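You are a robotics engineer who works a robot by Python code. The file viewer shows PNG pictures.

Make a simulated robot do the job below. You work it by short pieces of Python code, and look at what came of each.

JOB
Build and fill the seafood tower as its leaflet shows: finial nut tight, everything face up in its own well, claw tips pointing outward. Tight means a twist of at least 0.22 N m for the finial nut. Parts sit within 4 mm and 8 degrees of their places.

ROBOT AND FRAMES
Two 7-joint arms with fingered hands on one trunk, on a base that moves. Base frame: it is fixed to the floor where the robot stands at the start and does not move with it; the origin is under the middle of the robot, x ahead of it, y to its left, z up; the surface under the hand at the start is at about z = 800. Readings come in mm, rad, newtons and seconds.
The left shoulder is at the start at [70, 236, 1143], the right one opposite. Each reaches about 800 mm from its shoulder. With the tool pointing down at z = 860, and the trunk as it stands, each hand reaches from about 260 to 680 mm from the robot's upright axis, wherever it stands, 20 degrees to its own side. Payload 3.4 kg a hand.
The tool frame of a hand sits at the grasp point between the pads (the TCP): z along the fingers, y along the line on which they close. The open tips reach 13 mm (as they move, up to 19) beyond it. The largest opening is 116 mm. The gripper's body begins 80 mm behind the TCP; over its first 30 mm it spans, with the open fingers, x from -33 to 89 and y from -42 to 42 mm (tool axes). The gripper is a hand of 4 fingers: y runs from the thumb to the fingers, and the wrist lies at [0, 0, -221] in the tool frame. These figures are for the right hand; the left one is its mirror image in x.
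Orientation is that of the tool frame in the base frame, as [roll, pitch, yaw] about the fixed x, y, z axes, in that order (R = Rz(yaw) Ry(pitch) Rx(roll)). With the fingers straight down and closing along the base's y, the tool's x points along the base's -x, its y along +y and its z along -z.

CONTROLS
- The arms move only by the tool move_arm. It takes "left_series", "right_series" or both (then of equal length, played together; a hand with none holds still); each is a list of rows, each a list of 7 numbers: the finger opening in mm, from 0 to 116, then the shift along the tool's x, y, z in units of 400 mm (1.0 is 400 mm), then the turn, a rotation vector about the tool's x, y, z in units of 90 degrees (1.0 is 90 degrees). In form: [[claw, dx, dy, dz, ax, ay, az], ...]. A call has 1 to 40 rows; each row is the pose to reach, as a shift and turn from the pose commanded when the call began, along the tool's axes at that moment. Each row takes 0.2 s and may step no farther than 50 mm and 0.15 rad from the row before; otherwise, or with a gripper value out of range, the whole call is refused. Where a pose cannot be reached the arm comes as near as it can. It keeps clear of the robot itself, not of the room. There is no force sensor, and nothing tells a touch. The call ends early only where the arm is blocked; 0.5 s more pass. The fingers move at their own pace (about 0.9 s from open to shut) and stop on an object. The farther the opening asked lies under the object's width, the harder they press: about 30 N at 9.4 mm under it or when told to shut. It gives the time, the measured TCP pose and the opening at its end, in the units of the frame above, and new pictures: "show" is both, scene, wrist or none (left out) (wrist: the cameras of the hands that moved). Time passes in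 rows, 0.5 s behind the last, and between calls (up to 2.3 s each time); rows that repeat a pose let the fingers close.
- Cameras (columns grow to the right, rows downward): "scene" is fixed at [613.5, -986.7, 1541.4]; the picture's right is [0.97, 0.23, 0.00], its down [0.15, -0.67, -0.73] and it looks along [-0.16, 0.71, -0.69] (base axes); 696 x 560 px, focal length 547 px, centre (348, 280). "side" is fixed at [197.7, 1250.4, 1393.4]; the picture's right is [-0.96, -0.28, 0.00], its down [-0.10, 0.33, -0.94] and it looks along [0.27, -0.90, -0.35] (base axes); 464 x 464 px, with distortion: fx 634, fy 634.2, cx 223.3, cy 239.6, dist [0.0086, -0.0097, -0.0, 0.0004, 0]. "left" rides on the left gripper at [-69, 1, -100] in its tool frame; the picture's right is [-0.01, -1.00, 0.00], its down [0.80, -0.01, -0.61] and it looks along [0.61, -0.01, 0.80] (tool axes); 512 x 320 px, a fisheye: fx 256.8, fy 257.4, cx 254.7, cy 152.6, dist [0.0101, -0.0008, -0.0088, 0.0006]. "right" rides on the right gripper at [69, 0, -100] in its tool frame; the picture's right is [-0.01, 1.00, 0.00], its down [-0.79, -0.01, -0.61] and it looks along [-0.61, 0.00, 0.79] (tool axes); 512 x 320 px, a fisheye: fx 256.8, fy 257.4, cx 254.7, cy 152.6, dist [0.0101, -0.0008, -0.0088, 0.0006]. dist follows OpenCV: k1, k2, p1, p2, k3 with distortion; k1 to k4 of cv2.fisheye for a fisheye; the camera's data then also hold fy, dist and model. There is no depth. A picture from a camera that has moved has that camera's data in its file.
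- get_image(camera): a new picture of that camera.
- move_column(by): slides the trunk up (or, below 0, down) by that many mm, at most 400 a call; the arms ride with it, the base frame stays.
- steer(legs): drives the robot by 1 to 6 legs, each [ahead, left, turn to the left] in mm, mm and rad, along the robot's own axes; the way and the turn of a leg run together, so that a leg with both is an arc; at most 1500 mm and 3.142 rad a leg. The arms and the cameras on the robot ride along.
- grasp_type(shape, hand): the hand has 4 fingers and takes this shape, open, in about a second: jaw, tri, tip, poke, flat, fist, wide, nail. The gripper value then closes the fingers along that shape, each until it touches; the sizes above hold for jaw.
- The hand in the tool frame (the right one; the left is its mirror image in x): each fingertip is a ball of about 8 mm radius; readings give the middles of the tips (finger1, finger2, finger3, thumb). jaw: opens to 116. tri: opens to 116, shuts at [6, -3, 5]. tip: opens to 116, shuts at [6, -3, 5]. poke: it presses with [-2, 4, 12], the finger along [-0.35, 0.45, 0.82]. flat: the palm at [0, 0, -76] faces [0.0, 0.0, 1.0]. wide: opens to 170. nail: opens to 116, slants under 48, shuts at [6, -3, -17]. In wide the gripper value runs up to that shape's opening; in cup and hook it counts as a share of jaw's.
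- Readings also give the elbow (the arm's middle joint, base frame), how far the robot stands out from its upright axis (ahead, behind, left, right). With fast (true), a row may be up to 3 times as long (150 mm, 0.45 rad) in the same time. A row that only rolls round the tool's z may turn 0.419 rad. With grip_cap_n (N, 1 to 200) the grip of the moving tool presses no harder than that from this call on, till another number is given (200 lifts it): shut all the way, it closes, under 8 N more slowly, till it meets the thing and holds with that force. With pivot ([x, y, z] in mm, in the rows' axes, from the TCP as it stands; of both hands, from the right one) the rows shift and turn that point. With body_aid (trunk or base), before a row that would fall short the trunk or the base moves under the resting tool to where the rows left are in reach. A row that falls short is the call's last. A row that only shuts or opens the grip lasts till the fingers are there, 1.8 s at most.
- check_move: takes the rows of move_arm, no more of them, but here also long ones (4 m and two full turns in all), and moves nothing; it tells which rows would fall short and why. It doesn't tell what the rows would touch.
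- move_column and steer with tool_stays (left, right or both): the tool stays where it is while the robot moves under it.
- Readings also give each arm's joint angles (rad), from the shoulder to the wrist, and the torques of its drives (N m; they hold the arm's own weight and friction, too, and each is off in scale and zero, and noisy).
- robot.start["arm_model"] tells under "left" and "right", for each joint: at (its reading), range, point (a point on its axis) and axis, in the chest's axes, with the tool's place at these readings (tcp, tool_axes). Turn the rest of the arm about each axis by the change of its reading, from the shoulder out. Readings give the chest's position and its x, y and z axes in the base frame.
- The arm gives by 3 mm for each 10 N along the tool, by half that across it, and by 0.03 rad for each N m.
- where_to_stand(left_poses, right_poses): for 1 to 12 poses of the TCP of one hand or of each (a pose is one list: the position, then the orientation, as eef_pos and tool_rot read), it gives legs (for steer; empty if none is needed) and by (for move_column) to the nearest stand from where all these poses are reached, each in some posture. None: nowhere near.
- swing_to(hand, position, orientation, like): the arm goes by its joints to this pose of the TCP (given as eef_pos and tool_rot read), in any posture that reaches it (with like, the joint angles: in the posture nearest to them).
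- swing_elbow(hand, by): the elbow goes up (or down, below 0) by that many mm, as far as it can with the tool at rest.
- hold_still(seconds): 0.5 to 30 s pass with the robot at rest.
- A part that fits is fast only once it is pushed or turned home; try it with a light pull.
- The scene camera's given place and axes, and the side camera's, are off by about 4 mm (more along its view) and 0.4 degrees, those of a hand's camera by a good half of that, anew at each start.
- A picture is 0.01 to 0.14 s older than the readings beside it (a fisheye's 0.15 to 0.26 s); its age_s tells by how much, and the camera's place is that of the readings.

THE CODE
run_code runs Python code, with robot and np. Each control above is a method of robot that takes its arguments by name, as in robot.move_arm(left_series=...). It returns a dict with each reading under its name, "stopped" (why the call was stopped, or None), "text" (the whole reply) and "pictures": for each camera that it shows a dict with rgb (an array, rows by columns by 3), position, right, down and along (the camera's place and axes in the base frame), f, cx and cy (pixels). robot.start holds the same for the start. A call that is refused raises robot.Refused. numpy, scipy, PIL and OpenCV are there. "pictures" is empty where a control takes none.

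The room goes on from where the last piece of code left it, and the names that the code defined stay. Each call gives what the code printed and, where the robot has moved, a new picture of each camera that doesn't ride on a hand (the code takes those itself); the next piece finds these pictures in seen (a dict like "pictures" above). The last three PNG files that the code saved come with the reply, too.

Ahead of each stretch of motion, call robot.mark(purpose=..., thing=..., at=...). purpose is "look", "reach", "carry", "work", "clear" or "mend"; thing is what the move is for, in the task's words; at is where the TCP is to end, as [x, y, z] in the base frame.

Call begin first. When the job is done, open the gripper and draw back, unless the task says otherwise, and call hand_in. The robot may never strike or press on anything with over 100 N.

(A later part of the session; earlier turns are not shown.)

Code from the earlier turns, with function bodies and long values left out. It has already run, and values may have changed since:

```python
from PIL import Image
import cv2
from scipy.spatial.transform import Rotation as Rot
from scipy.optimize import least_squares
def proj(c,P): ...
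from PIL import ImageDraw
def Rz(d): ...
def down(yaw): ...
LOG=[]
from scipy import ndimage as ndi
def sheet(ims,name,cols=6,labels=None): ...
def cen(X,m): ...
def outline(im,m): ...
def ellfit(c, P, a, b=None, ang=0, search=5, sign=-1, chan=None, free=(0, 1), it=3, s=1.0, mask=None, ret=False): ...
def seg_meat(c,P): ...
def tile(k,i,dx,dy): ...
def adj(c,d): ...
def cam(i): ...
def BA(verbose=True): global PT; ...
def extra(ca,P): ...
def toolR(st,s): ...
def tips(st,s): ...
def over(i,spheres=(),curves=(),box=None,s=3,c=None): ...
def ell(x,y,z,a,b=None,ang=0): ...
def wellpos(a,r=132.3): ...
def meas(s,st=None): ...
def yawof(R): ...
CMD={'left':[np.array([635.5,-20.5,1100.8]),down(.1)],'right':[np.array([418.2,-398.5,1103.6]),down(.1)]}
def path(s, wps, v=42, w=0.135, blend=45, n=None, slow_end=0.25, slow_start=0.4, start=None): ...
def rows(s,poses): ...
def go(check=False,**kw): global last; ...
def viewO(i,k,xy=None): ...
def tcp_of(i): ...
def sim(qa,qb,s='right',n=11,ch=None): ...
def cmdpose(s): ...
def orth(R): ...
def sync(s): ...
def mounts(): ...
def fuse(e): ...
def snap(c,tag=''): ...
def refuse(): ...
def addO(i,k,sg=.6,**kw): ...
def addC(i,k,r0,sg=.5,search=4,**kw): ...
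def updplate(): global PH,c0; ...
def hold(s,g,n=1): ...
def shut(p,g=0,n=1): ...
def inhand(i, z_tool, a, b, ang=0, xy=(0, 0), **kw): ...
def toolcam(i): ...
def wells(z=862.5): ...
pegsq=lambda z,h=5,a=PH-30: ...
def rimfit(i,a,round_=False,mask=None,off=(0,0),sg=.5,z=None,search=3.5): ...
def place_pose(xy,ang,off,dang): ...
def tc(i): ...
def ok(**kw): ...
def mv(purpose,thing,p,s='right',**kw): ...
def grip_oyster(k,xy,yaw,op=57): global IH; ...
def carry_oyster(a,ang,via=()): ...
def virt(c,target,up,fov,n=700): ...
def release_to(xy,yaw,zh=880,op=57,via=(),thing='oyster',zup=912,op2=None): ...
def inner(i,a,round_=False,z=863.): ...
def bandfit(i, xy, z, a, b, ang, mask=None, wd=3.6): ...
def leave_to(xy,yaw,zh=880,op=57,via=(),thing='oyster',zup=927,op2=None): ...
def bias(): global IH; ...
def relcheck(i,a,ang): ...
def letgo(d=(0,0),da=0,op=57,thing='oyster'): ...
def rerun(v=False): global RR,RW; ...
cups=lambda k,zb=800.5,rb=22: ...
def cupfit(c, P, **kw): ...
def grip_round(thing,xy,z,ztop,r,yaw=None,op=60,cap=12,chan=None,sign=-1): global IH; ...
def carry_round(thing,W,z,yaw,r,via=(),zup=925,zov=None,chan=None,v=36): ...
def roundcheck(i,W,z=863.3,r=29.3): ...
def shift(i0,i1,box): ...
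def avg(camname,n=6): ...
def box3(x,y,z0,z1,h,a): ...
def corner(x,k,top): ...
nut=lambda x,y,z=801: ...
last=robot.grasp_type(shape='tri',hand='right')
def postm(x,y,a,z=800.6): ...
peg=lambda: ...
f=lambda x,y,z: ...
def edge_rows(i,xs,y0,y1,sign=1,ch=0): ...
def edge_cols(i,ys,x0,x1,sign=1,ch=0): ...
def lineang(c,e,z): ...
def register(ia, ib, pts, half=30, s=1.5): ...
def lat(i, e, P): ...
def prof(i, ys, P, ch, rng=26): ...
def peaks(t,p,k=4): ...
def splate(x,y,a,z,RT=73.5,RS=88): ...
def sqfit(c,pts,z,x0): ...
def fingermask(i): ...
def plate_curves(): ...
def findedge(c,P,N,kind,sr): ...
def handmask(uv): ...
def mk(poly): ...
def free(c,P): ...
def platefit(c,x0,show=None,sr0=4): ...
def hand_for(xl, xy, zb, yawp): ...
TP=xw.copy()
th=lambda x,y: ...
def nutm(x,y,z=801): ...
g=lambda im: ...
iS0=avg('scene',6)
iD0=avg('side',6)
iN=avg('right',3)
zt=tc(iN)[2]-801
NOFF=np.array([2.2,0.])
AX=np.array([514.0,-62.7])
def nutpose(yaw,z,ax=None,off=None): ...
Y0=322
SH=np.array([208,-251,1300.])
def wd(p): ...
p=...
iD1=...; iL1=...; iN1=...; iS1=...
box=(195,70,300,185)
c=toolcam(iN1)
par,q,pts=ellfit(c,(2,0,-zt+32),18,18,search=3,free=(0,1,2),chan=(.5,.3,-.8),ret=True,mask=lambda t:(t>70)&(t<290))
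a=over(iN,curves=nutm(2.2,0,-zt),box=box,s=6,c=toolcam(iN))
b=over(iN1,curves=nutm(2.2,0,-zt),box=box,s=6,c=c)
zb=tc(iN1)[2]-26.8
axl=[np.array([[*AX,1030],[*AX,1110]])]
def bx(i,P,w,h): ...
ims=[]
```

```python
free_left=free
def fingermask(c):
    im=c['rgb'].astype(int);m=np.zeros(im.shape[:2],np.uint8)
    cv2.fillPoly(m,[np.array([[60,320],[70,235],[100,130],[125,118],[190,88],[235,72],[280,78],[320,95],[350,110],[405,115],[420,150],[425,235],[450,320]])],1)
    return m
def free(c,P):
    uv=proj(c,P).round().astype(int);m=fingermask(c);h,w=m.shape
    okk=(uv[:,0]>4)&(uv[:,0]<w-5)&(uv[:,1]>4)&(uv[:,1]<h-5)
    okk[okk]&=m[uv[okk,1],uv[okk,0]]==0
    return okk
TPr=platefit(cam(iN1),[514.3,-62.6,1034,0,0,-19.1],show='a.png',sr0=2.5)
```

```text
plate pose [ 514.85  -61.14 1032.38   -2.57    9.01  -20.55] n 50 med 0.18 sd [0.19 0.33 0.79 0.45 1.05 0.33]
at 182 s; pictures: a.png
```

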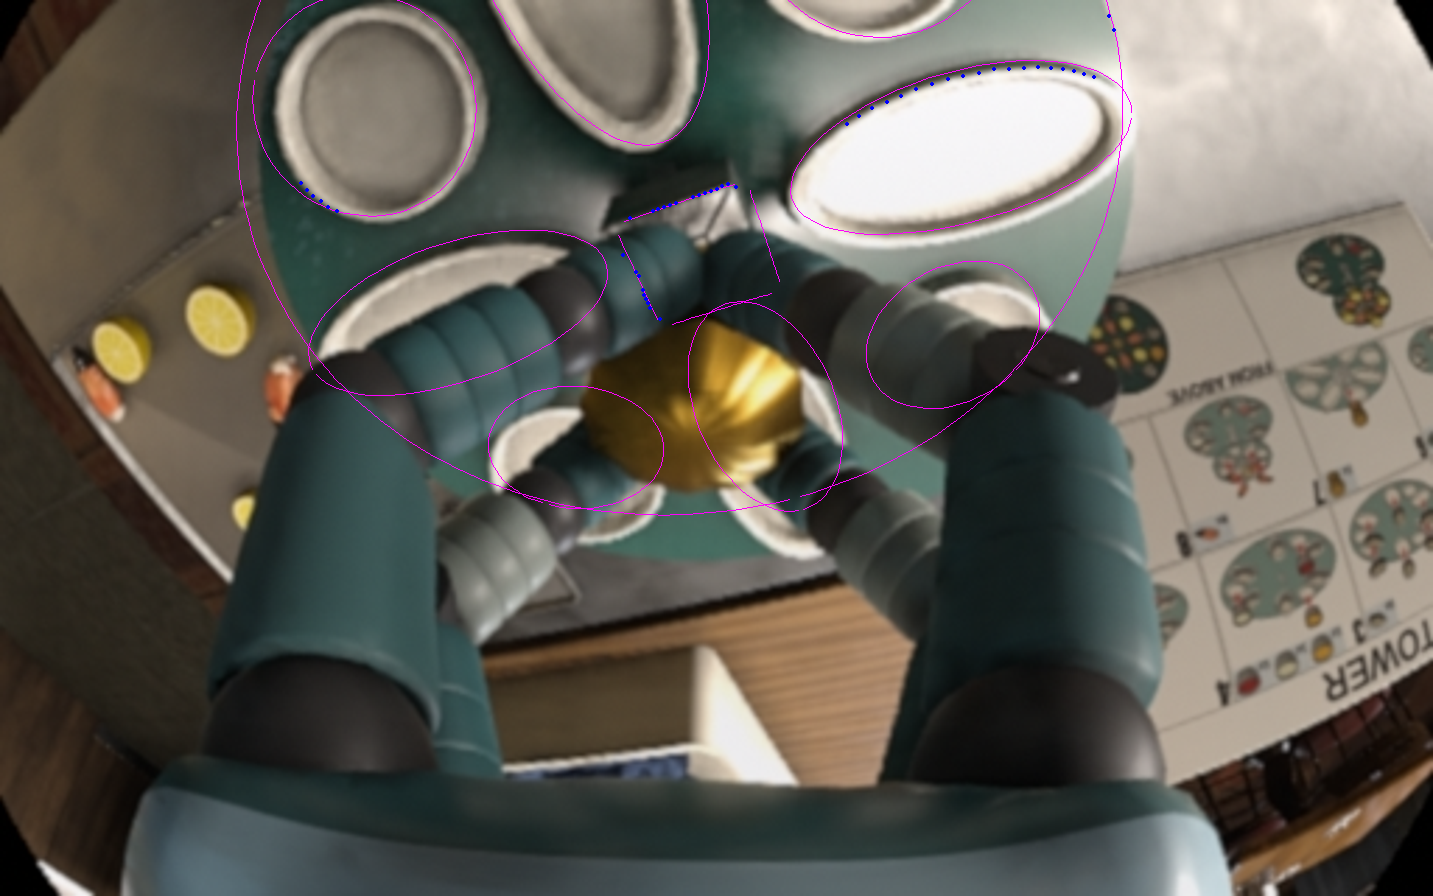

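```python
def tipmask(i,extra=0):
    # mask of the fingers from colour (teal/grey) is unreliable; use capsule chains from tip readings
    return None
def pfit(c,x0,m,sr0=2.5,show=None,dof=(0,1,2,5),skip=()):
    x=np.array(x0,float);img=c['rgb'].astype(np.float32);gg=img[...,0]
    for it,sr in enumerate((sr0,1.8,1.2)):
        R=Rot.from_euler('xyz',x[3:],degrees=True).as_matrix();Q=[];UV=[];NN=[]
        for kk,(q,n,kind) in enumerate(plate_curves()):
            if kind!='rim' or kk in skip:continue
            P=q@R.T+x[:3];N=n@R.T;d=np.arange(-sr-1,sr+1.01,.2)
            X=P[:,None]+d[None,:,None]*N[:,None];uv=proj(c,X.reshape(-1,3))
            v=ndi.map_coordinates(gg,[uv[:,1],uv[:,0]],order=3,mode='nearest').reshape(X.shape[:2])
            gr=-ndi.gaussian_filter1d(v,2.5,axis=1,order=1)[:,5:-5];j=gr.argmax(1);st=gr.max(1)
            u0=proj(c,P).round().astype(int);h,w=m.shape
            okk=(j>0)&(j<gr.shape[1]-1)&(st>2)&(u0[:,0]>4)&(u0[:,0]<w-5)&(u0[:,1]>4)&(u0[:,1]<h-5)
            okk[okk]&=m[u0[okk,1],u0[okk,0]]==0
            vv=c['position']-P;okk&=(N*vv).sum(1)<0.15*np.linalg.norm(vv,axis=1)   # only edges whose outer wall is hidden
            if not okk.any():continue
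            E=P[okk]+d[5:-5][j][okk,None]*N[okk];T_=np.cross(N[okk],R[:,2]);uv=proj(c,E);tv=proj(c,E+T_*.1)-uv;tv/=np.linalg.norm(tv,axis=1)[:,None]
            Q.append(q[okk]);UV.append(uv);NN.append(tv[:,::-1]*[1,-1])
        Q,UV,NN=map(np.concatenate,(Q,UV,NN))
        def f(y):
            z=x.copy();z[list(dof)]=y
            return ((proj(c,Q@Rot.from_euler('xyz',z[3:],degrees=True).as_matrix().T+z[:3])-UV)*NN).sum(1)
        s=least_squares(f,x[list(dof)],loss='cauchy',f_scale=.3);x[list(dof)]=s.x
    print('plate pose',x,'n',len(Q),'med',np.median(abs(s.fun)).round(2),'sd',(np.sqrt(np.diag(np.linalg.inv(s.jac.T@s.jac)))*.3).round(2))
    if show:
        R=Rot.from_euler('xyz',x[3:],degrees=True).as_matrix()
        im=Image.fromarray(over(0,curves=[q@R.T+x[:3] for q,n,k in plate_curves()],s=2.6,c=c));d=ImageDraw.Draw(im)
        for p in UV*2.6+.8:d.ellipse([p[0]-1.5,p[1]-1.5,p[0]+1.5,p[1]+1.5],fill=(0,0,255))
        im.save(show)
    return x
MK=fingermask(cam(iN1))
TPr=pfit(cam(iN1),[514.3,-62.6,1034,0,0,-19.1],MK,show='a.png')
```

```text
plate pose [ 513.78  -63.34 1033.95    0.      0.    -18.65] n 132 med 0.26 sd [0.05 0.08 0.12 0.04]
at 182 s; pictures: a.png
```

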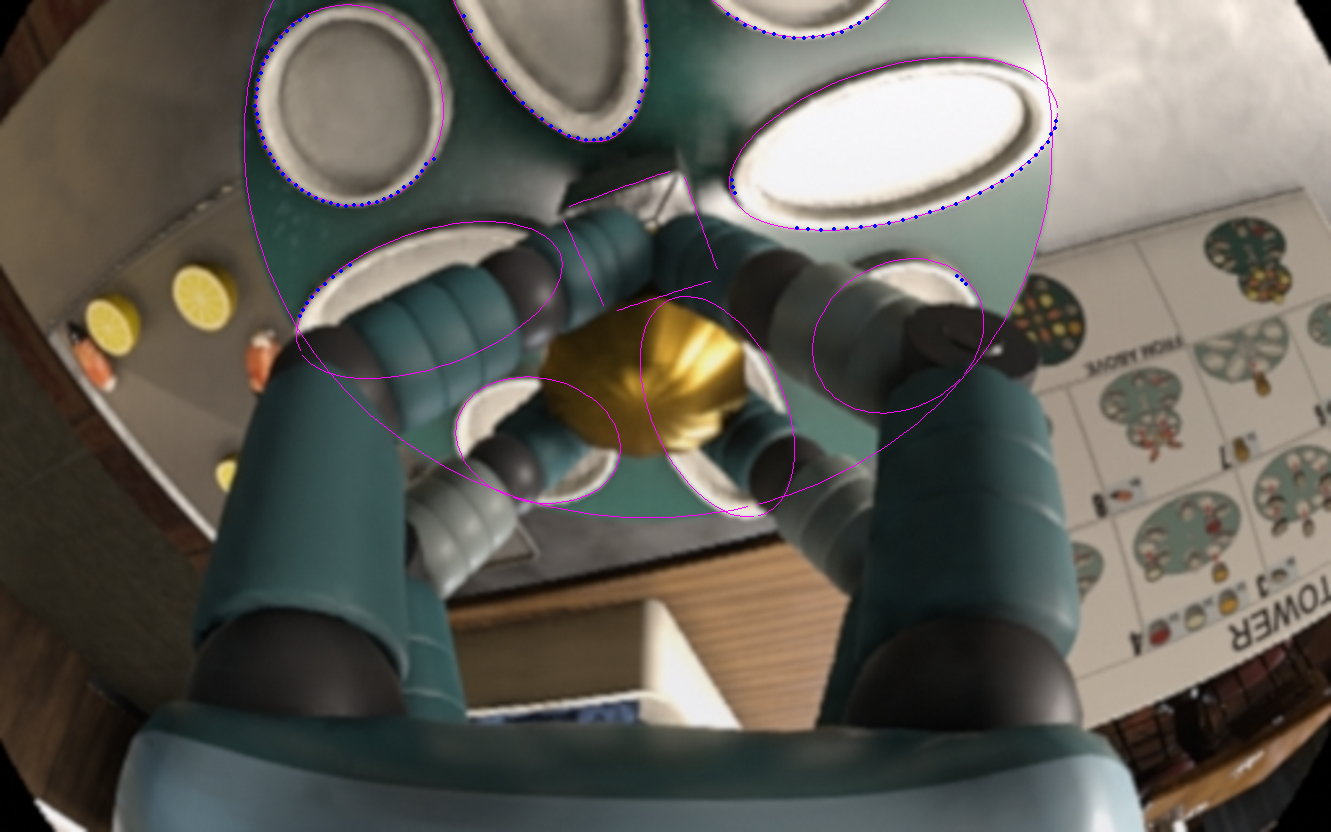

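```python
NOFF=np.array([3.2,0.])
T0=np.array(last['right_joint torques'])
pc=CMD['right'][0]+[-0.8,-1.3,0]
p=[(np.r_[pc[:2],z],down(Y0),0) for z in (1083,1078,1075,1073)]
mv('carry','finial nut',p)
def nutlook(tag='',show=True):
    global iN2,iS2,iD2,iL2,TPr
    print('tips',last['right_fingertips']);print('torques',last['right_joint torques'],'d',np.array(last['right_joint torques'])-T0)
    iN2=avg('right',2);iS2=avg('scene',4);iD2=avg('side',4);iL2=avg('left',2)
    TPr=pfit(cam(iN2),TPr,MK)
    P,R=LOG[iN2]['tcp'];o=P[:2]+Rz(yawof(R))[:2,:2]@NOFF
    print('tcp',P,'nut-axis',o-TPr[:2],'nut bottom over hub',P[2]-26.8-TPr[2])
    ims=[g(over(ii,box=bx(ii,(*AX,1050),20,26),s=10)) for ii in (iS2,iD2,iL2)]
    sheet(ims,'b.png',cols=3)
    Image.fromarray(over(iN2,curves=nutm(*NOFF,-26.8),c=toolcam(iN2),s=2)).save('a.png')
nutlook()
```

```text
right 4 rows; at [ 512.2  -61.6 1073.7] yaw -38.1 err [0.73 1.05 0.7 ] [ 0.22  0.04 -0.08] w 15.8 q [ 1.35  0.52 -1.39  2.04 -1.71  1.72 -2.56] chest z 1303.2
tips [[18.8, 8.9, 0.7], [-18.9, 15.9, 4.2], [-19.0, -17.1, 4.4], [19.8, -5.7, -0.4]]
torques [10.45, 0.6, 6.22, 1.02, 0.09, -0.06, 0.03] d [-0.51 -0.04 -0.22  0.39  0.04 -0.04  0.01]
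plate pose [ 514.39  -62.15 1033.31    0.      0.    -18.59] n 127 med 0.26 sd [0.05 0.07 0.1  0.04]
tcp [ 512.45  -62.21 1073.36] nut-axis [ 0.58 -2.04] nut bottom over hub 13.249344081871186
at 183 s; pictures: scene, side, b.png, a.png
```

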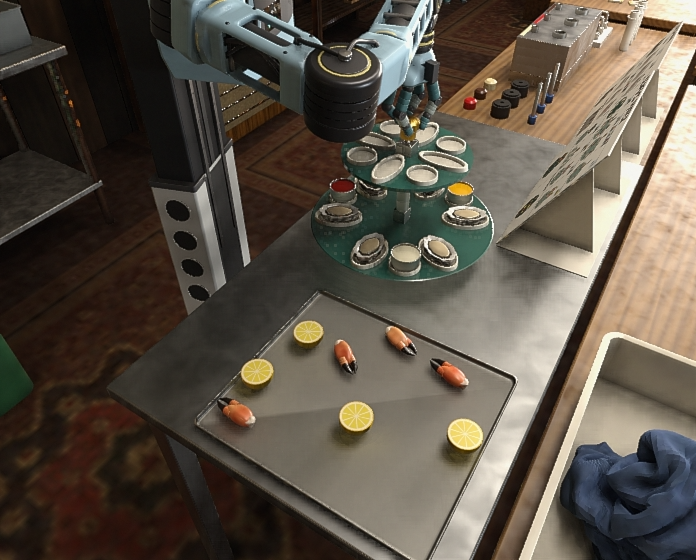

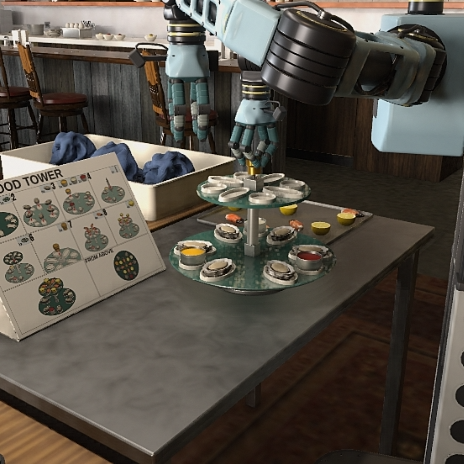

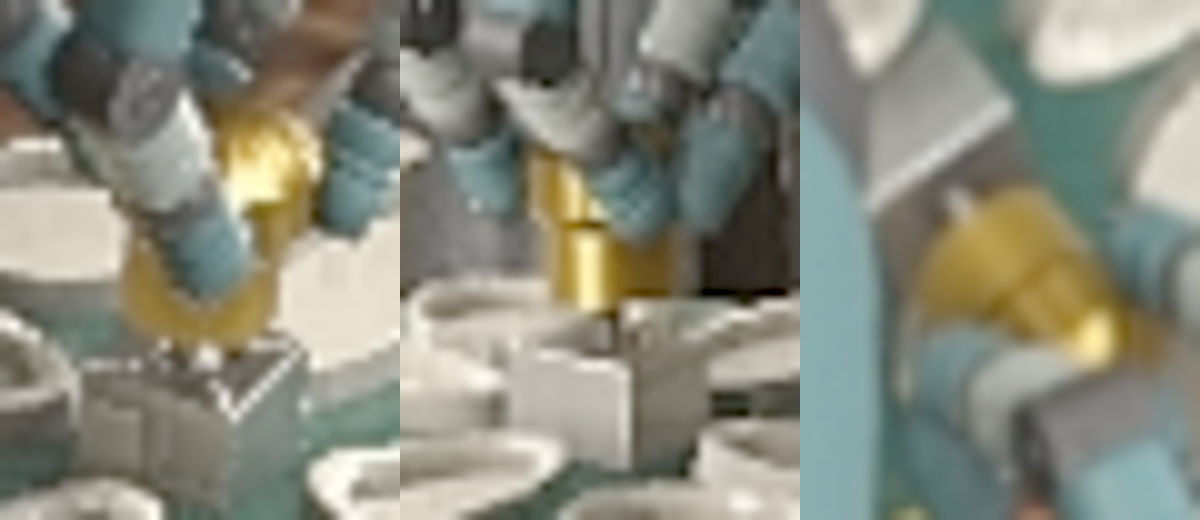

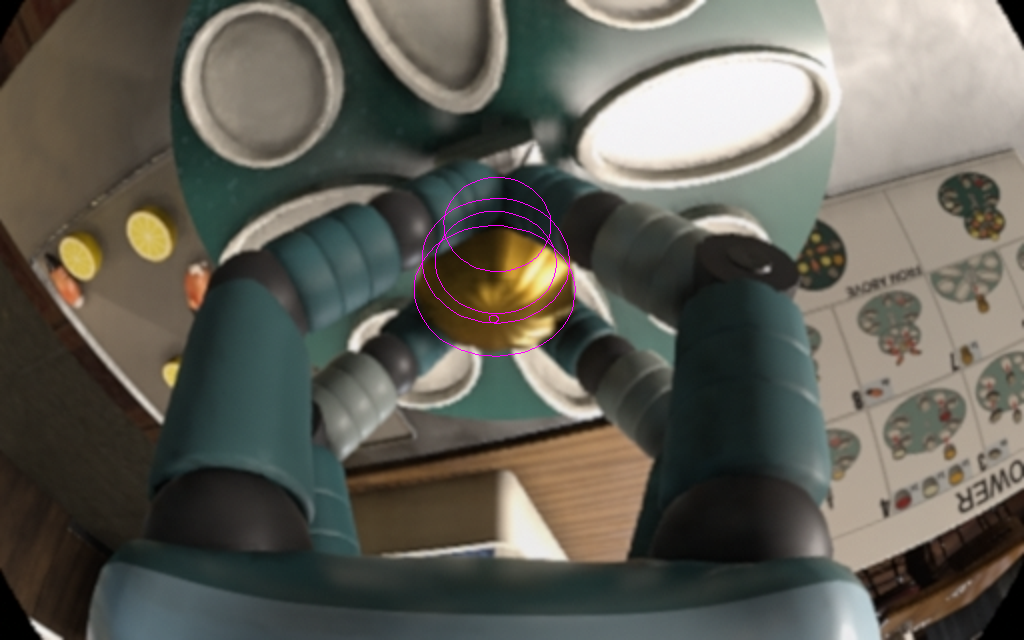

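```python
def tshift(a,b):
    print('scene top',shift(a[0],b[0],(375,150,475,190)),'scene big',shift(a[0],b[0],(320,205,490,275)),'side top L',shift(a[1],b[1],(195,175,240,205)),'side top R',shift(a[1],b[1],(268,175,312,205)),'side big',shift(a[1],b[1],(170,240,330,290)))
tshift((iS0,iD0),(iS1,iD1));tshift((iS0,iD0),(iS2,iD2))
ii=snap('right');x=pfit(cam(ii),TPr,MK,show='a.png');print(tc(ii),LOG[ii]['raw']['position'],LOG[iN2]['raw']['position'],LOG[iN1]['raw']['position'])
for ii_ in (iN1,iN2,ii):
    c=toolcam(ii_);P,R=LOG[ii_]['tcp']
    x=pfit(c,[3,0,1034-P[2],0,0,-18.6+38],MK,dof=(0,1,2,5))
    x=pfit(c,[3,0,1034-P[2],0,0,-18.6+38],MK,dof=(0,1,2,3,4,5))
```

```text
scene top (array([0.01, 0.08], dtype=float32), 0.987) scene big (array([-0.01,  0.  ], dtype=float32), 0.996) side top L (array([-0.01, -0.01], dtype=float32), 0.999) side top R (array([0.06, 0.08], dtype=float32), 0.979) side big (array([-0., -0.], dtype=float32), 0.997)
scene top (array([-0.1 ,  0.07], dtype=float32), 0.971) scene big (array([-0.01,  0.01], dtype=float32), 0.996) side top L (array([0.09, 0.  ], dtype=float32), 0.996) side top R (array([0.19, 0.1 ], dtype=float32), 0.975) side big (array([-0.01,  0.01], dtype=float32), 0.997)
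plate pose [ 514.4   -62.12 1033.33    0.      0.    -18.58] n 128 med 0.29 sd [0.05 0.07 0.1  0.04]
[ 512.45  -62.21 1073.36] [ 459.3  -20.1 1173.7] [ 459.3  -20.1 1173.7] [ 457.6  -16.6 1188.9]
plate pose [  3.61  -1.83 -54.49   0.     0.    19.42] n 132 med 0.27 sd [0.06 0.07 0.12 0.04]
plate pose [  3.42  -1.62 -54.28  -0.47  -0.48  19.35] n 133 med 0.23 sd [0.12 0.12 0.21 0.18 0.32 0.05]
plate pose [  1.6    1.14 -40.08   0.     0.    19.45] n 129 med 0.29 sd [0.06 0.07 0.1  0.04]
plate pose [  1.23   1.4  -39.59  -0.63  -0.9   19.35] n 126 med 0.3 sd [0.12 0.11 0.19 0.15 0.31 0.05]
plate pose [  1.6    1.19 -40.05   0.     0.    19.47] n 127 med 0.29 sd [0.06 0.07 0.11 0.04]
plate pose [  1.32   1.47 -39.7   -0.61  -0.75  19.35] n 126 med 0.25 sd [0.12 0.11 0.19 0.13 0.3  0.05]
at 183 s; pictures: a.png
```

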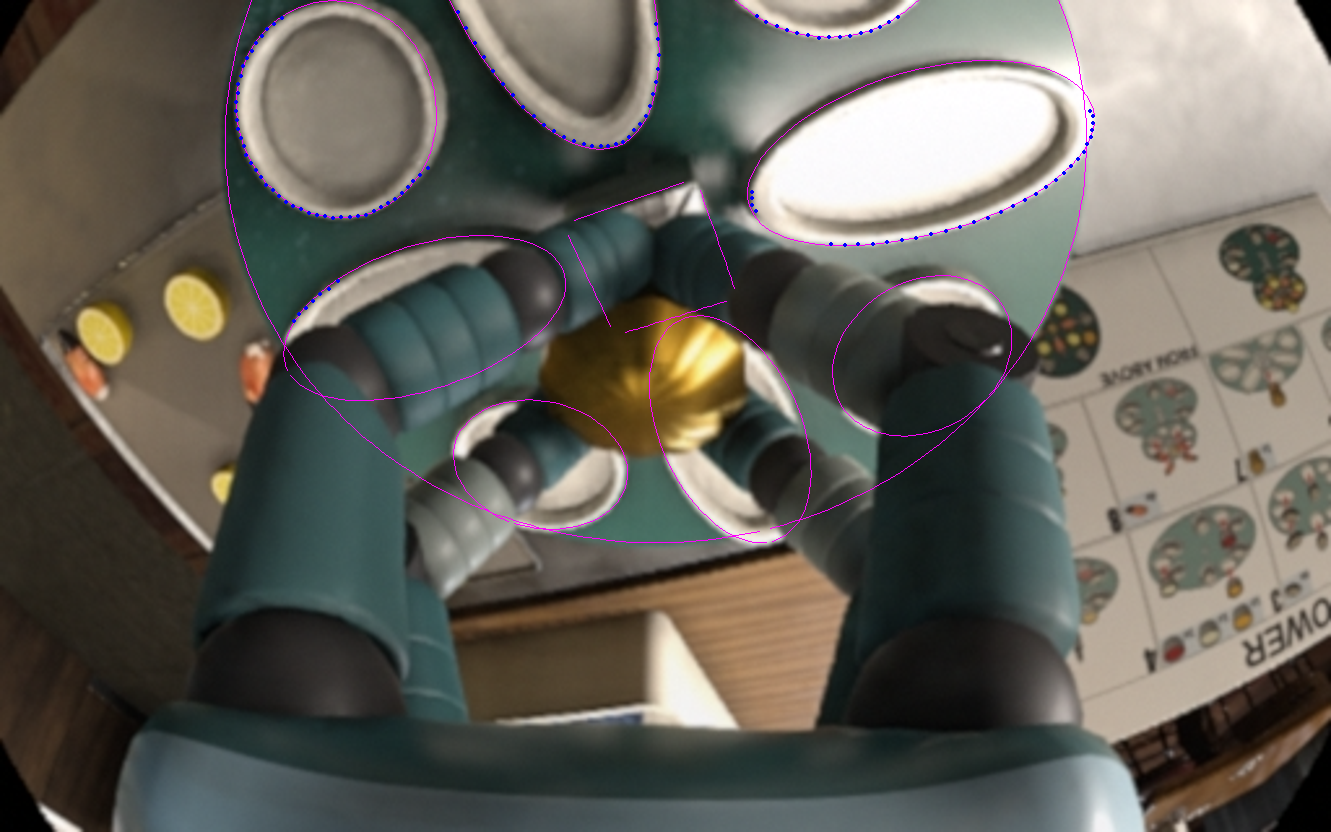

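```python
pc=CMD['right'][0]+[-0.2,1.5,0]
p=[(np.r_[pc[:2],z],down(Y0),0) for z in (1072,1070,1068)]
mv('work','finial nut',p)
nutlook();tshift((iS0,iD0),(iS2,iD2))
```

```text
right 3 rows; at [ 511.6  -62.6 1068.1] yaw -38.1 err [ 0.33 -1.45  0.1 ] [ 0.11 -0.01 -0.08] w 15.8 q [ 1.35  0.52 -1.4   2.03 -1.72  1.71 -2.56] chest z 1303.3
tips [[18.8, 8.9, 0.7], [-18.9, 15.9, 4.2], [-19.0, -17.1, 4.4], [19.8, -5.7, -0.4]]
torques [9.7, -0.64, 5.48, 0.81, 0.23, -0.34, 0.03] d [-1.26 -1.28 -0.96  0.18  0.18 -0.32  0.01]
plate pose [ 513.42  -61.6  1032.4     0.      0.    -18.44] n 127 med 0.26 sd [0.06 0.07 0.1  0.04]
tcp [ 511.31  -61.33 1068.6 ] nut-axis [ 0.41 -1.7 ] nut bottom over hub 9.399192852061333
scene top (array([-0.33, -0.51], dtype=float32), 0.934) scene big (array([-0.03,  0.02], dtype=float32), 0.995) side top L (array([0.37, 0.  ], dtype=float32), 0.98) side top R (array([0.64, 0.41], dtype=float32), 0.958) side big (array([-0.02,  0.01], dtype=float32), 0.997)
at 184 s; pictures: scene, side, b.png, a.png
```

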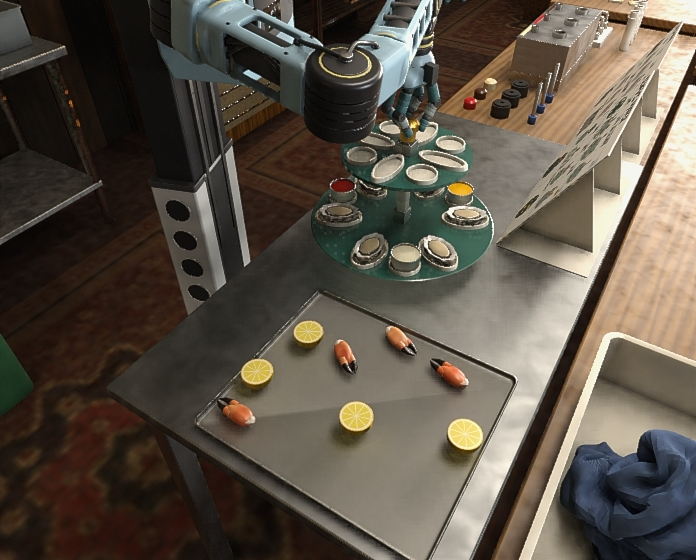

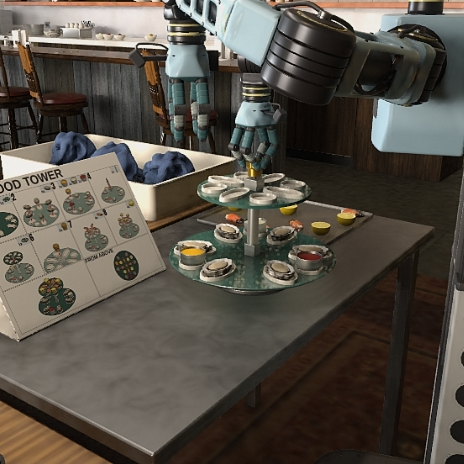

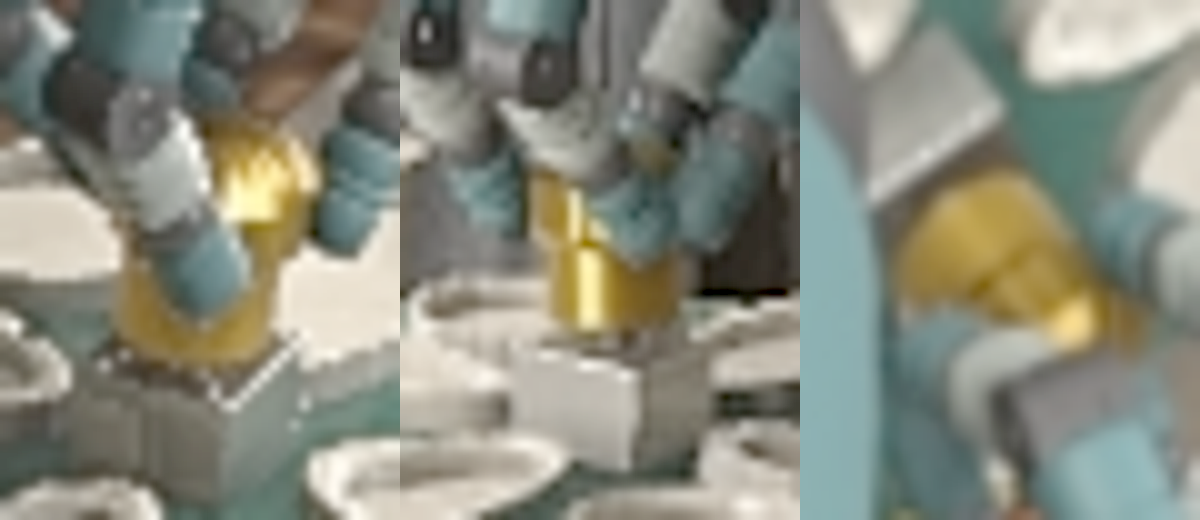

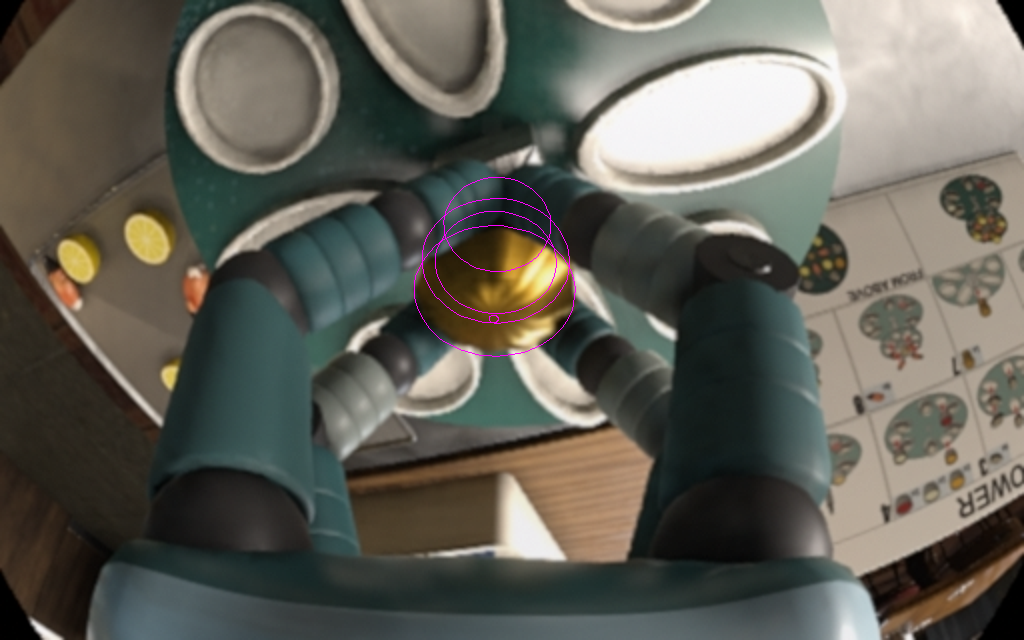

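```python
NOFF=np.array([2.3,.7]);AX=np.array([514.0,-62.6]);YAW=Y0
def turnrows(y1,z1,step=17,gr=0,y0=None,z0=None):
    y0=YAW if y0 is None else y0;z0=CMD['right'][0][2] if z0 is None else z0
    T=abs(y1-y0)/step
    for m in range(1,60):
        st=np.array([min(1,.5+.35*i,.5+.35*(m-1-i)) for i in range(m)])
        if st.sum()>=T:break
    u=np.cumsum(st)/st.sum()
    return [(nutpose(y0+(y1-y0)*t,z0+(z1-z0)*t),down(y0+(y1-y0)*t),gr) for t in u]
def turn(y1,z1,step=17,z0=None):
    global YAW
    p=turnrows(y1,z1,step,z0=z0)
    mv('work','finial nut',p);YAW=y1
def nutlook(show=True):
    global iN2,iS2,iD2,iL2,TPr
    print('tips',last['right_fingertips']);print('torques',last['right_joint torques'],'d',np.array(last['right_joint torques'])-T0)
    iN2=avg('right',2);iS2=avg('scene',4);iD2=avg('side',4);iL2=avg('left',2)
    try:TPr=pfit(cam(iN2),[*AX,1033.3,0,0,TPr[5]],MK,sr0=3.5)
    except Exception as e:print(e)
    P,R=LOG[iN2]['tcp'];o=(TPr[:2]-P[:2])@Rz(yawof(R))[:2,:2]
    print('tcp',P,'axis in hand',o,'tcp over hub',P[2]-TPr[2])
    tshift((iS0,iD0),(iS2,iD2))
    ims=[g(over(ii,box=bx(ii,(*AX,1050),20,26),s=10)) for ii in (iS2,iD2,iL2)]
    sheet(ims,'b.png',cols=3)
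    Image.fromarray(over(iN2,curves=nutm(*NOFF,-26.8),c=toolcam(iN2),s=2)).save('a.png')
try:
    turn(Y0-110,1065,z0=1066)
    nutlook()
except robot.Refused as e:print('refused',e)
```

```text
right 8 rows; at [ 515.6  -62.  1068.1] yaw -148.0 err [ 0.02 -1.21  3.1 ] [-0.15  0.31 -0.03] w 15.7 q [ 1.29  0.5  -1.34  2.01 -1.75  1.76 -0.66] chest z 1301.9
tips [[18.8, 8.9, 0.7], [-18.5, 15.8, 3.1], [-19.0, -17.1, 4.4], [19.8, -5.7, -0.4]]
torques [9.02, -0.57, 3.9, 0.91, -0.08, -0.48, 0.08] d [-1.94 -1.21 -2.54  0.28 -0.13 -0.46  0.06]
plate pose [ 514.23  -62.73 1033.44    0.      0.    -18.9 ] n 113 med 0.3 sd [0.07 0.08 0.11 0.05]
tcp [ 515.01  -61.72 1066.97] axis in hand [1.2  0.44] tcp over hub 33.528318507961785
scene top (array([-0.  , -0.14], dtype=float32), 0.943) scene big (array([0., 0.], dtype=float32), 0.995) side top L (array([0.  , 0.11], dtype=float32), 0.994) side top R (array([0.22, 0.2 ], dtype=float32), 0.97) side big (array([-0.01,  0.01], dtype=float32), 0.997)
at 186 s; pictures: scene, side, b.png, a.png
```

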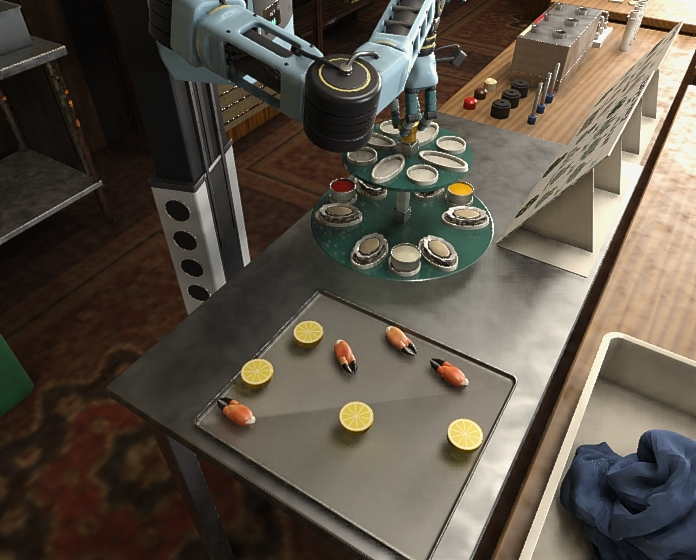

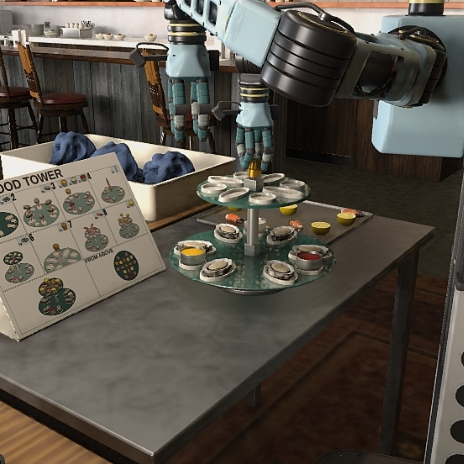

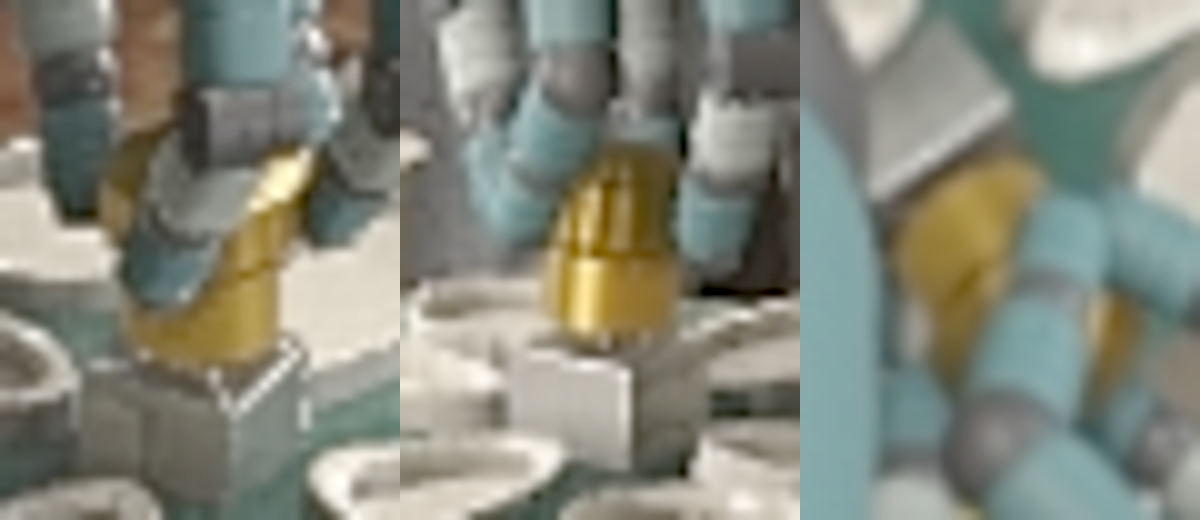

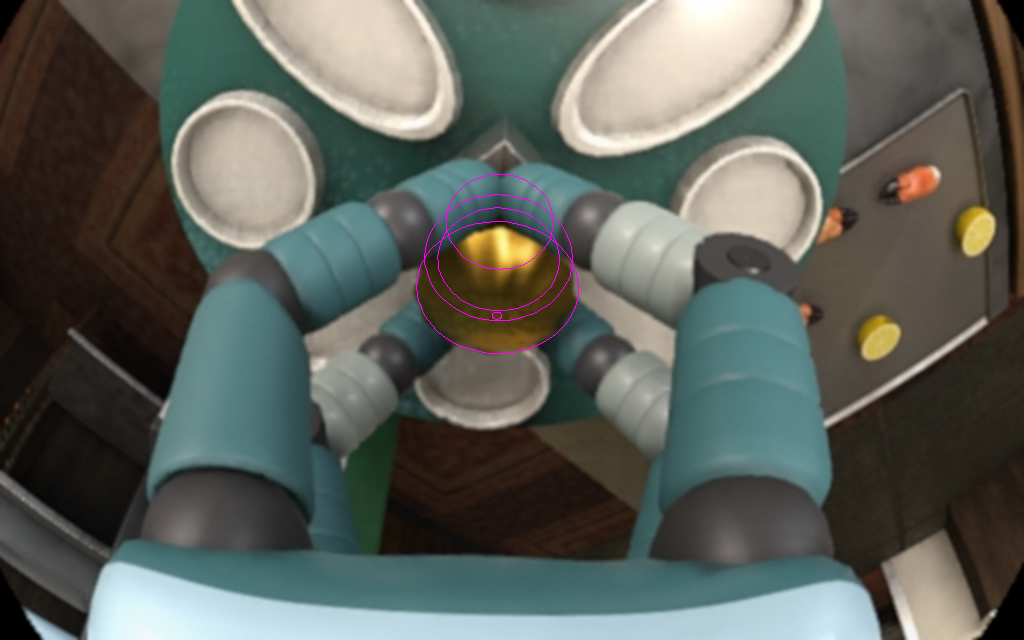

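```python
NOFF=np.array([1.9,.5])
turn(100,1064)
nutlook()
```

```text
right 8 rows; at [ 514.9  -62.9 1066.9] yaw 100.0 err [0.08 1.48 2.9 ] [ 0.99  0.02 -0.04] w 15.7 q [ 1.28  0.52 -1.34  2.03 -1.76  1.74  1.29] chest z 1303.4
tips [[18.8, 8.9, 0.7], [-18.5, 15.8, 3.1], [-19.0, -17.1, 4.4], [19.8, -5.7, -0.4]]
torques [8.89, 0.25, 3.05, 0.87, 0.03, 0.59, 0.05] d [-2.07 -0.39 -3.39  0.24 -0.02  0.61  0.03]
plate pose [ 514.74  -61.54 1033.89    0.      0.    -20.81] n 131 med 0.45 sd [0.07 0.06 0.1  0.04]
tcp [ 514.89  -64.01 1065.75] axis in hand [ 2.46 -0.27] tcp over hub 31.860409066792727
scene top (array([-0.11, -0.66], dtype=float32), 0.933) scene big (array([0.  , 0.01], dtype=float32), 0.996) side top L (array([-0.7 ,  0.39], dtype=float32), 0.967) side top R (array([-0.38,  0.21], dtype=float32), 0.938) side big (array([-0.02,  0.02], dtype=float32), 0.996)
at 188 s; pictures: scene, side, b.png, a.png
```

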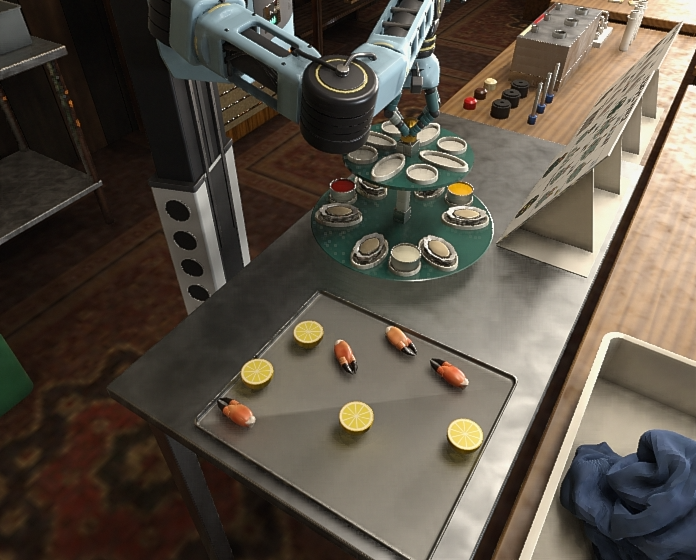

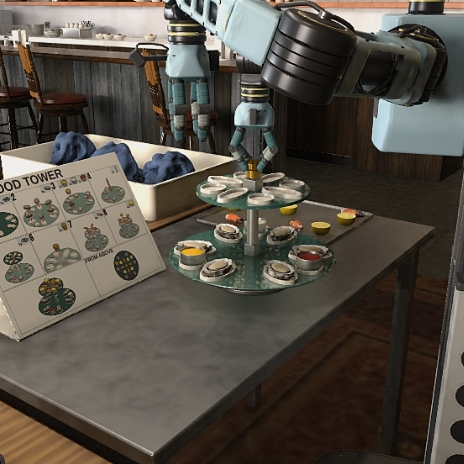

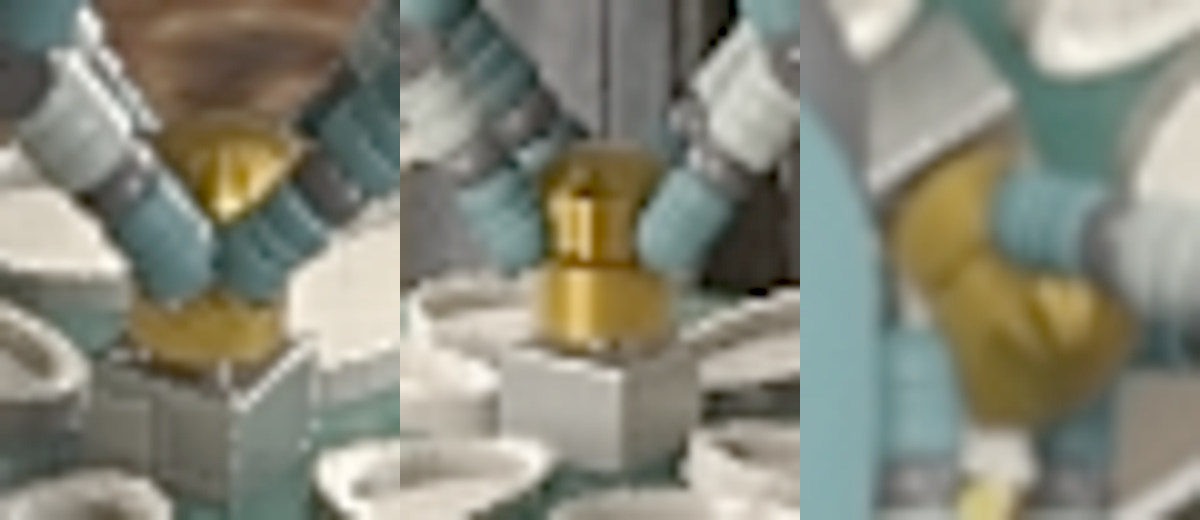

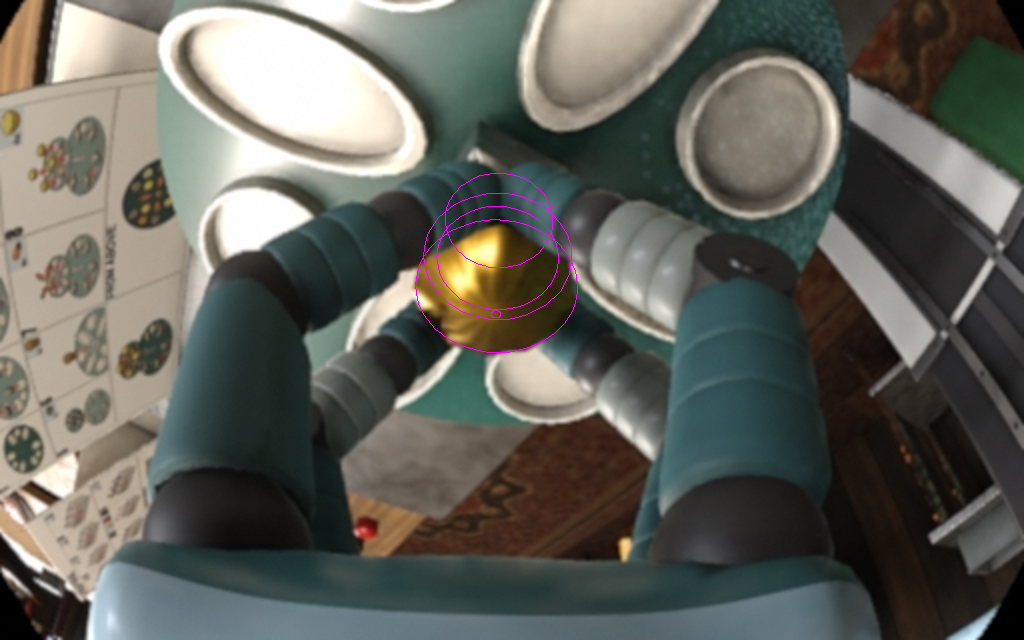

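```python
turn(12,1063.2)
nutlook();print(last['text'])
```

```text
right 7 rows; at [ 512.9  -64.  1066.9] yaw 12.1 err [ 0.65 -0.52  3.7 ] [ 0.22 -0.89  0.07] w 15.7 q [ 1.28  0.52 -1.33  2.05 -1.77  1.76  2.84] chest z 1300.0
tips [[18.8, 8.9, 0.7], [-18.5, 15.8, 3.1], [-19.0, -17.1, 4.4], [19.8, -5.7, -0.4]]
torques [7.76, -0.25, 3.52, 0.8, 0.83, 0.11, 0.08] d [-3.2  -0.89 -2.92  0.17  0.78  0.13  0.06]
plate pose [ 514.64  -63.01 1035.      0.      0.    -21.52] n 110 med 0.29 sd [0.08 0.07 0.11 0.05]
tcp [ 512.09  -63.6  1066.76] axis in hand [2.61 0.04] tcp over hub 31.75664626203684
scene top (array([-0.45,  0.58], dtype=float32), 0.928) scene big (array([0.01, 0.03], dtype=float32), 0.994) side top L (array([-0.61, -0.2 ], dtype=float32), 0.971) side top R (array([-0.46, -0.01], dtype=float32), 0.934) side big (array([-0.01,  0.01], dtype=float32), 0.997)
t: 190.1
left_eef_pos: [539.8, 281.9, 1201.4]
left_tool_rot: [-3.139, -0.005, -2.683]
left_grip_width: 40.3
left_shape: jaw
left_fingertips: [[-19.4, 28.3, 5.2], [18.7, 28.1, 5.4], [19.0, -28.7, 5.0], [-17.4, -29.1, 5.5]]
left_joint angles: [1.833, 1.241, -1.461, 2.016, -1.328, 1.852, -0.298]
left_joint torques: [9.53, -2.18, 5.78, -0.43, 0.13, 0.01, 0.04]
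left_elbow: [320.7, 469.5, 1332.0]
right_eef_pos: [512.9, -64.0, 1066.9]
right_tool_rot: [3.141, 0.016, -2.931]
right_grip_width: 15.7
right_shape: tri
right_fingertips: [[18.8, 8.9, 0.7], [-18.5, 15.8, 3.1], [-19.0, -17.1, 4.4], [19.8, -5.7, -0.4]]
right_joint angles: [1.281, 0.517, -1.332, 2.046, -1.77, 1.759, 2.84]
right_joint torques: [7.76, -0.25, 3.52, 0.8, 0.83, 0.11, 0.08]
right_elbow: [454.0, -363.5, 1235.8]
right joints allow a turn about the tool's z of: [0.175, -5.76]
trunk travel left (down, up): [-807.0, 133.0]
robot x, y, heading: [139.5, -16.1, 0.003]
stands out: [493.0, 263.0, 553.0, 410.0]
chest position: [140.5, -13.5, 1300.0]
chest axes: [[1.0, 0.0025, -0.0021], [-0.0025, 1.0, -0.0008], [0.0021, 0.0008, 1.0]]
at 190 s; pictures: scene, side, b.png, a.png
```

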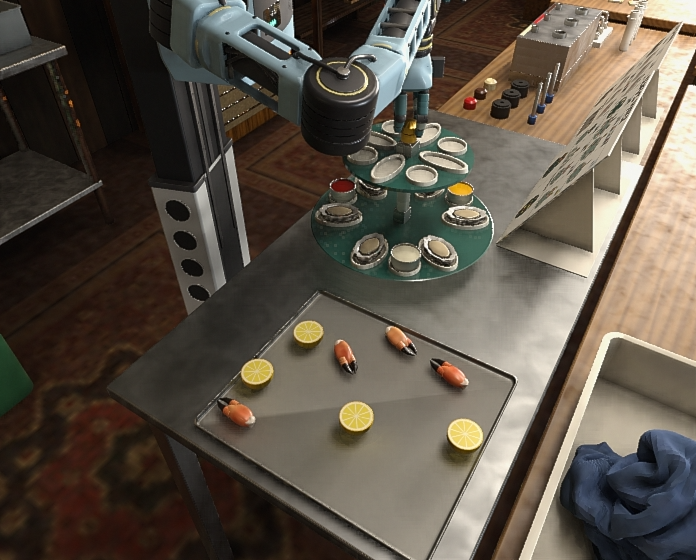

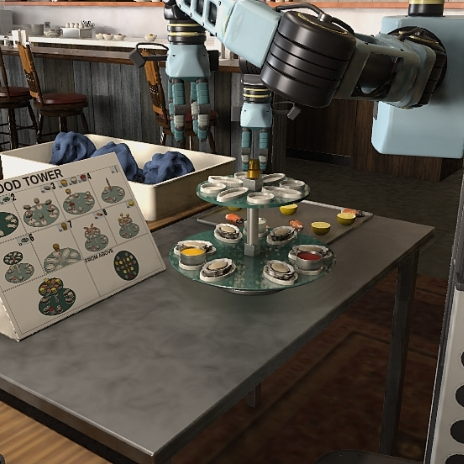

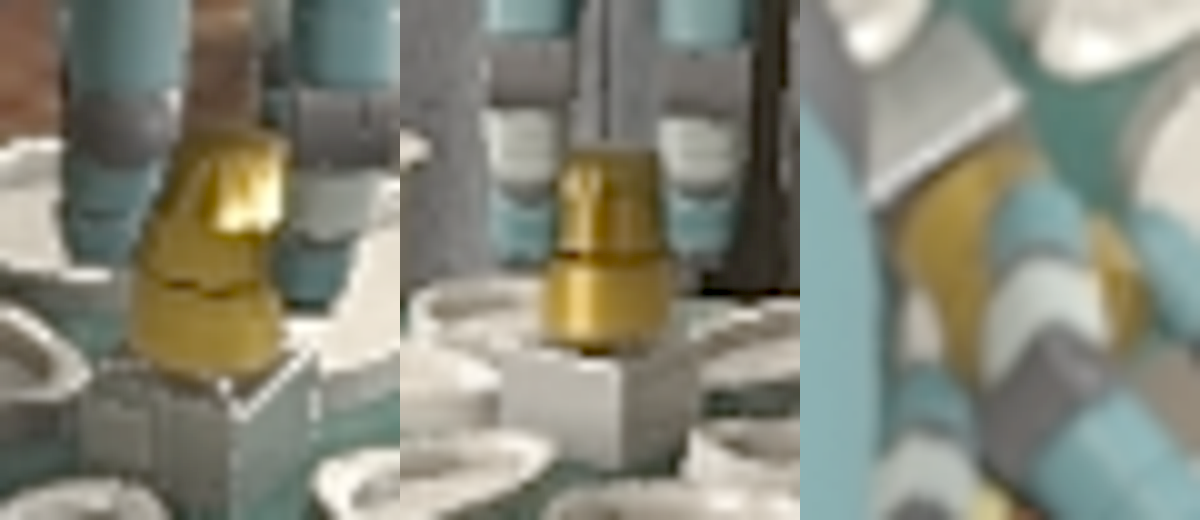

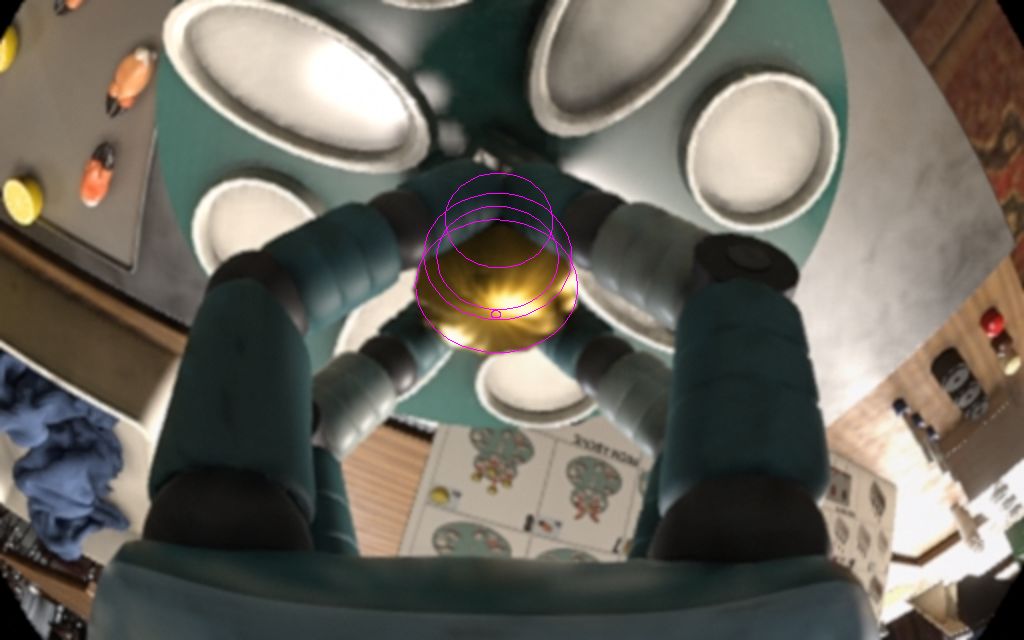

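```python
def rewind(y1,z=1066.5,op=44,regrip=True):
    global YAW,NOFF
    p0=CMD['right'][0]
    p=[(np.r_[p0[:2],z],down(YAW),op)]
    NOFF=np.array([0.,0.])
    p+=turnrows(y1,z,step=23,gr=op,z0=z)
    if regrip:p=shut(p)
    mv('reach','finial nut',p,grip_cap_n=22);YAW=y1
rewind(330)
nutlook()
```

```text
right hand would fall short: row 10, 11, 12, 13, 14, 15, 16, 17 (row 10: joint 3, 7 at its end (1 is at the shoulder); short by 1.0 mm and 2.356 rad; another posture of the arm reaches the last pose; with body_aid the robot looks for a place from which the rows are in reach)
right fingertips at the last pose, as now bent (base frame): [[502.0, -45.0, 1065.0], [538.0, -58.0, 1063.0], [522.0, -87.0, 1062.0], [493.0, -58.0, 1066.0]]
Traceback (most recent call last):
  File "code102", line 10, in <module>
    rewind(330)
    ~~~~~~^^^^^
  File "code102", line 9, in rewind
    mv('reach','finial nut',p,grip_cap_n=22);YAW=y1
    ~~^^^^^^^^^^^^^^^^^^^^^^^^^^^^^^^^^^^^^^
  File "code29", line 8, in mv
    assert ok(**{s:p}),'out of reach'
           ~~^^^^^^^^^
AssertionError: out of reach
at 190 s; pictures: scene, side
```

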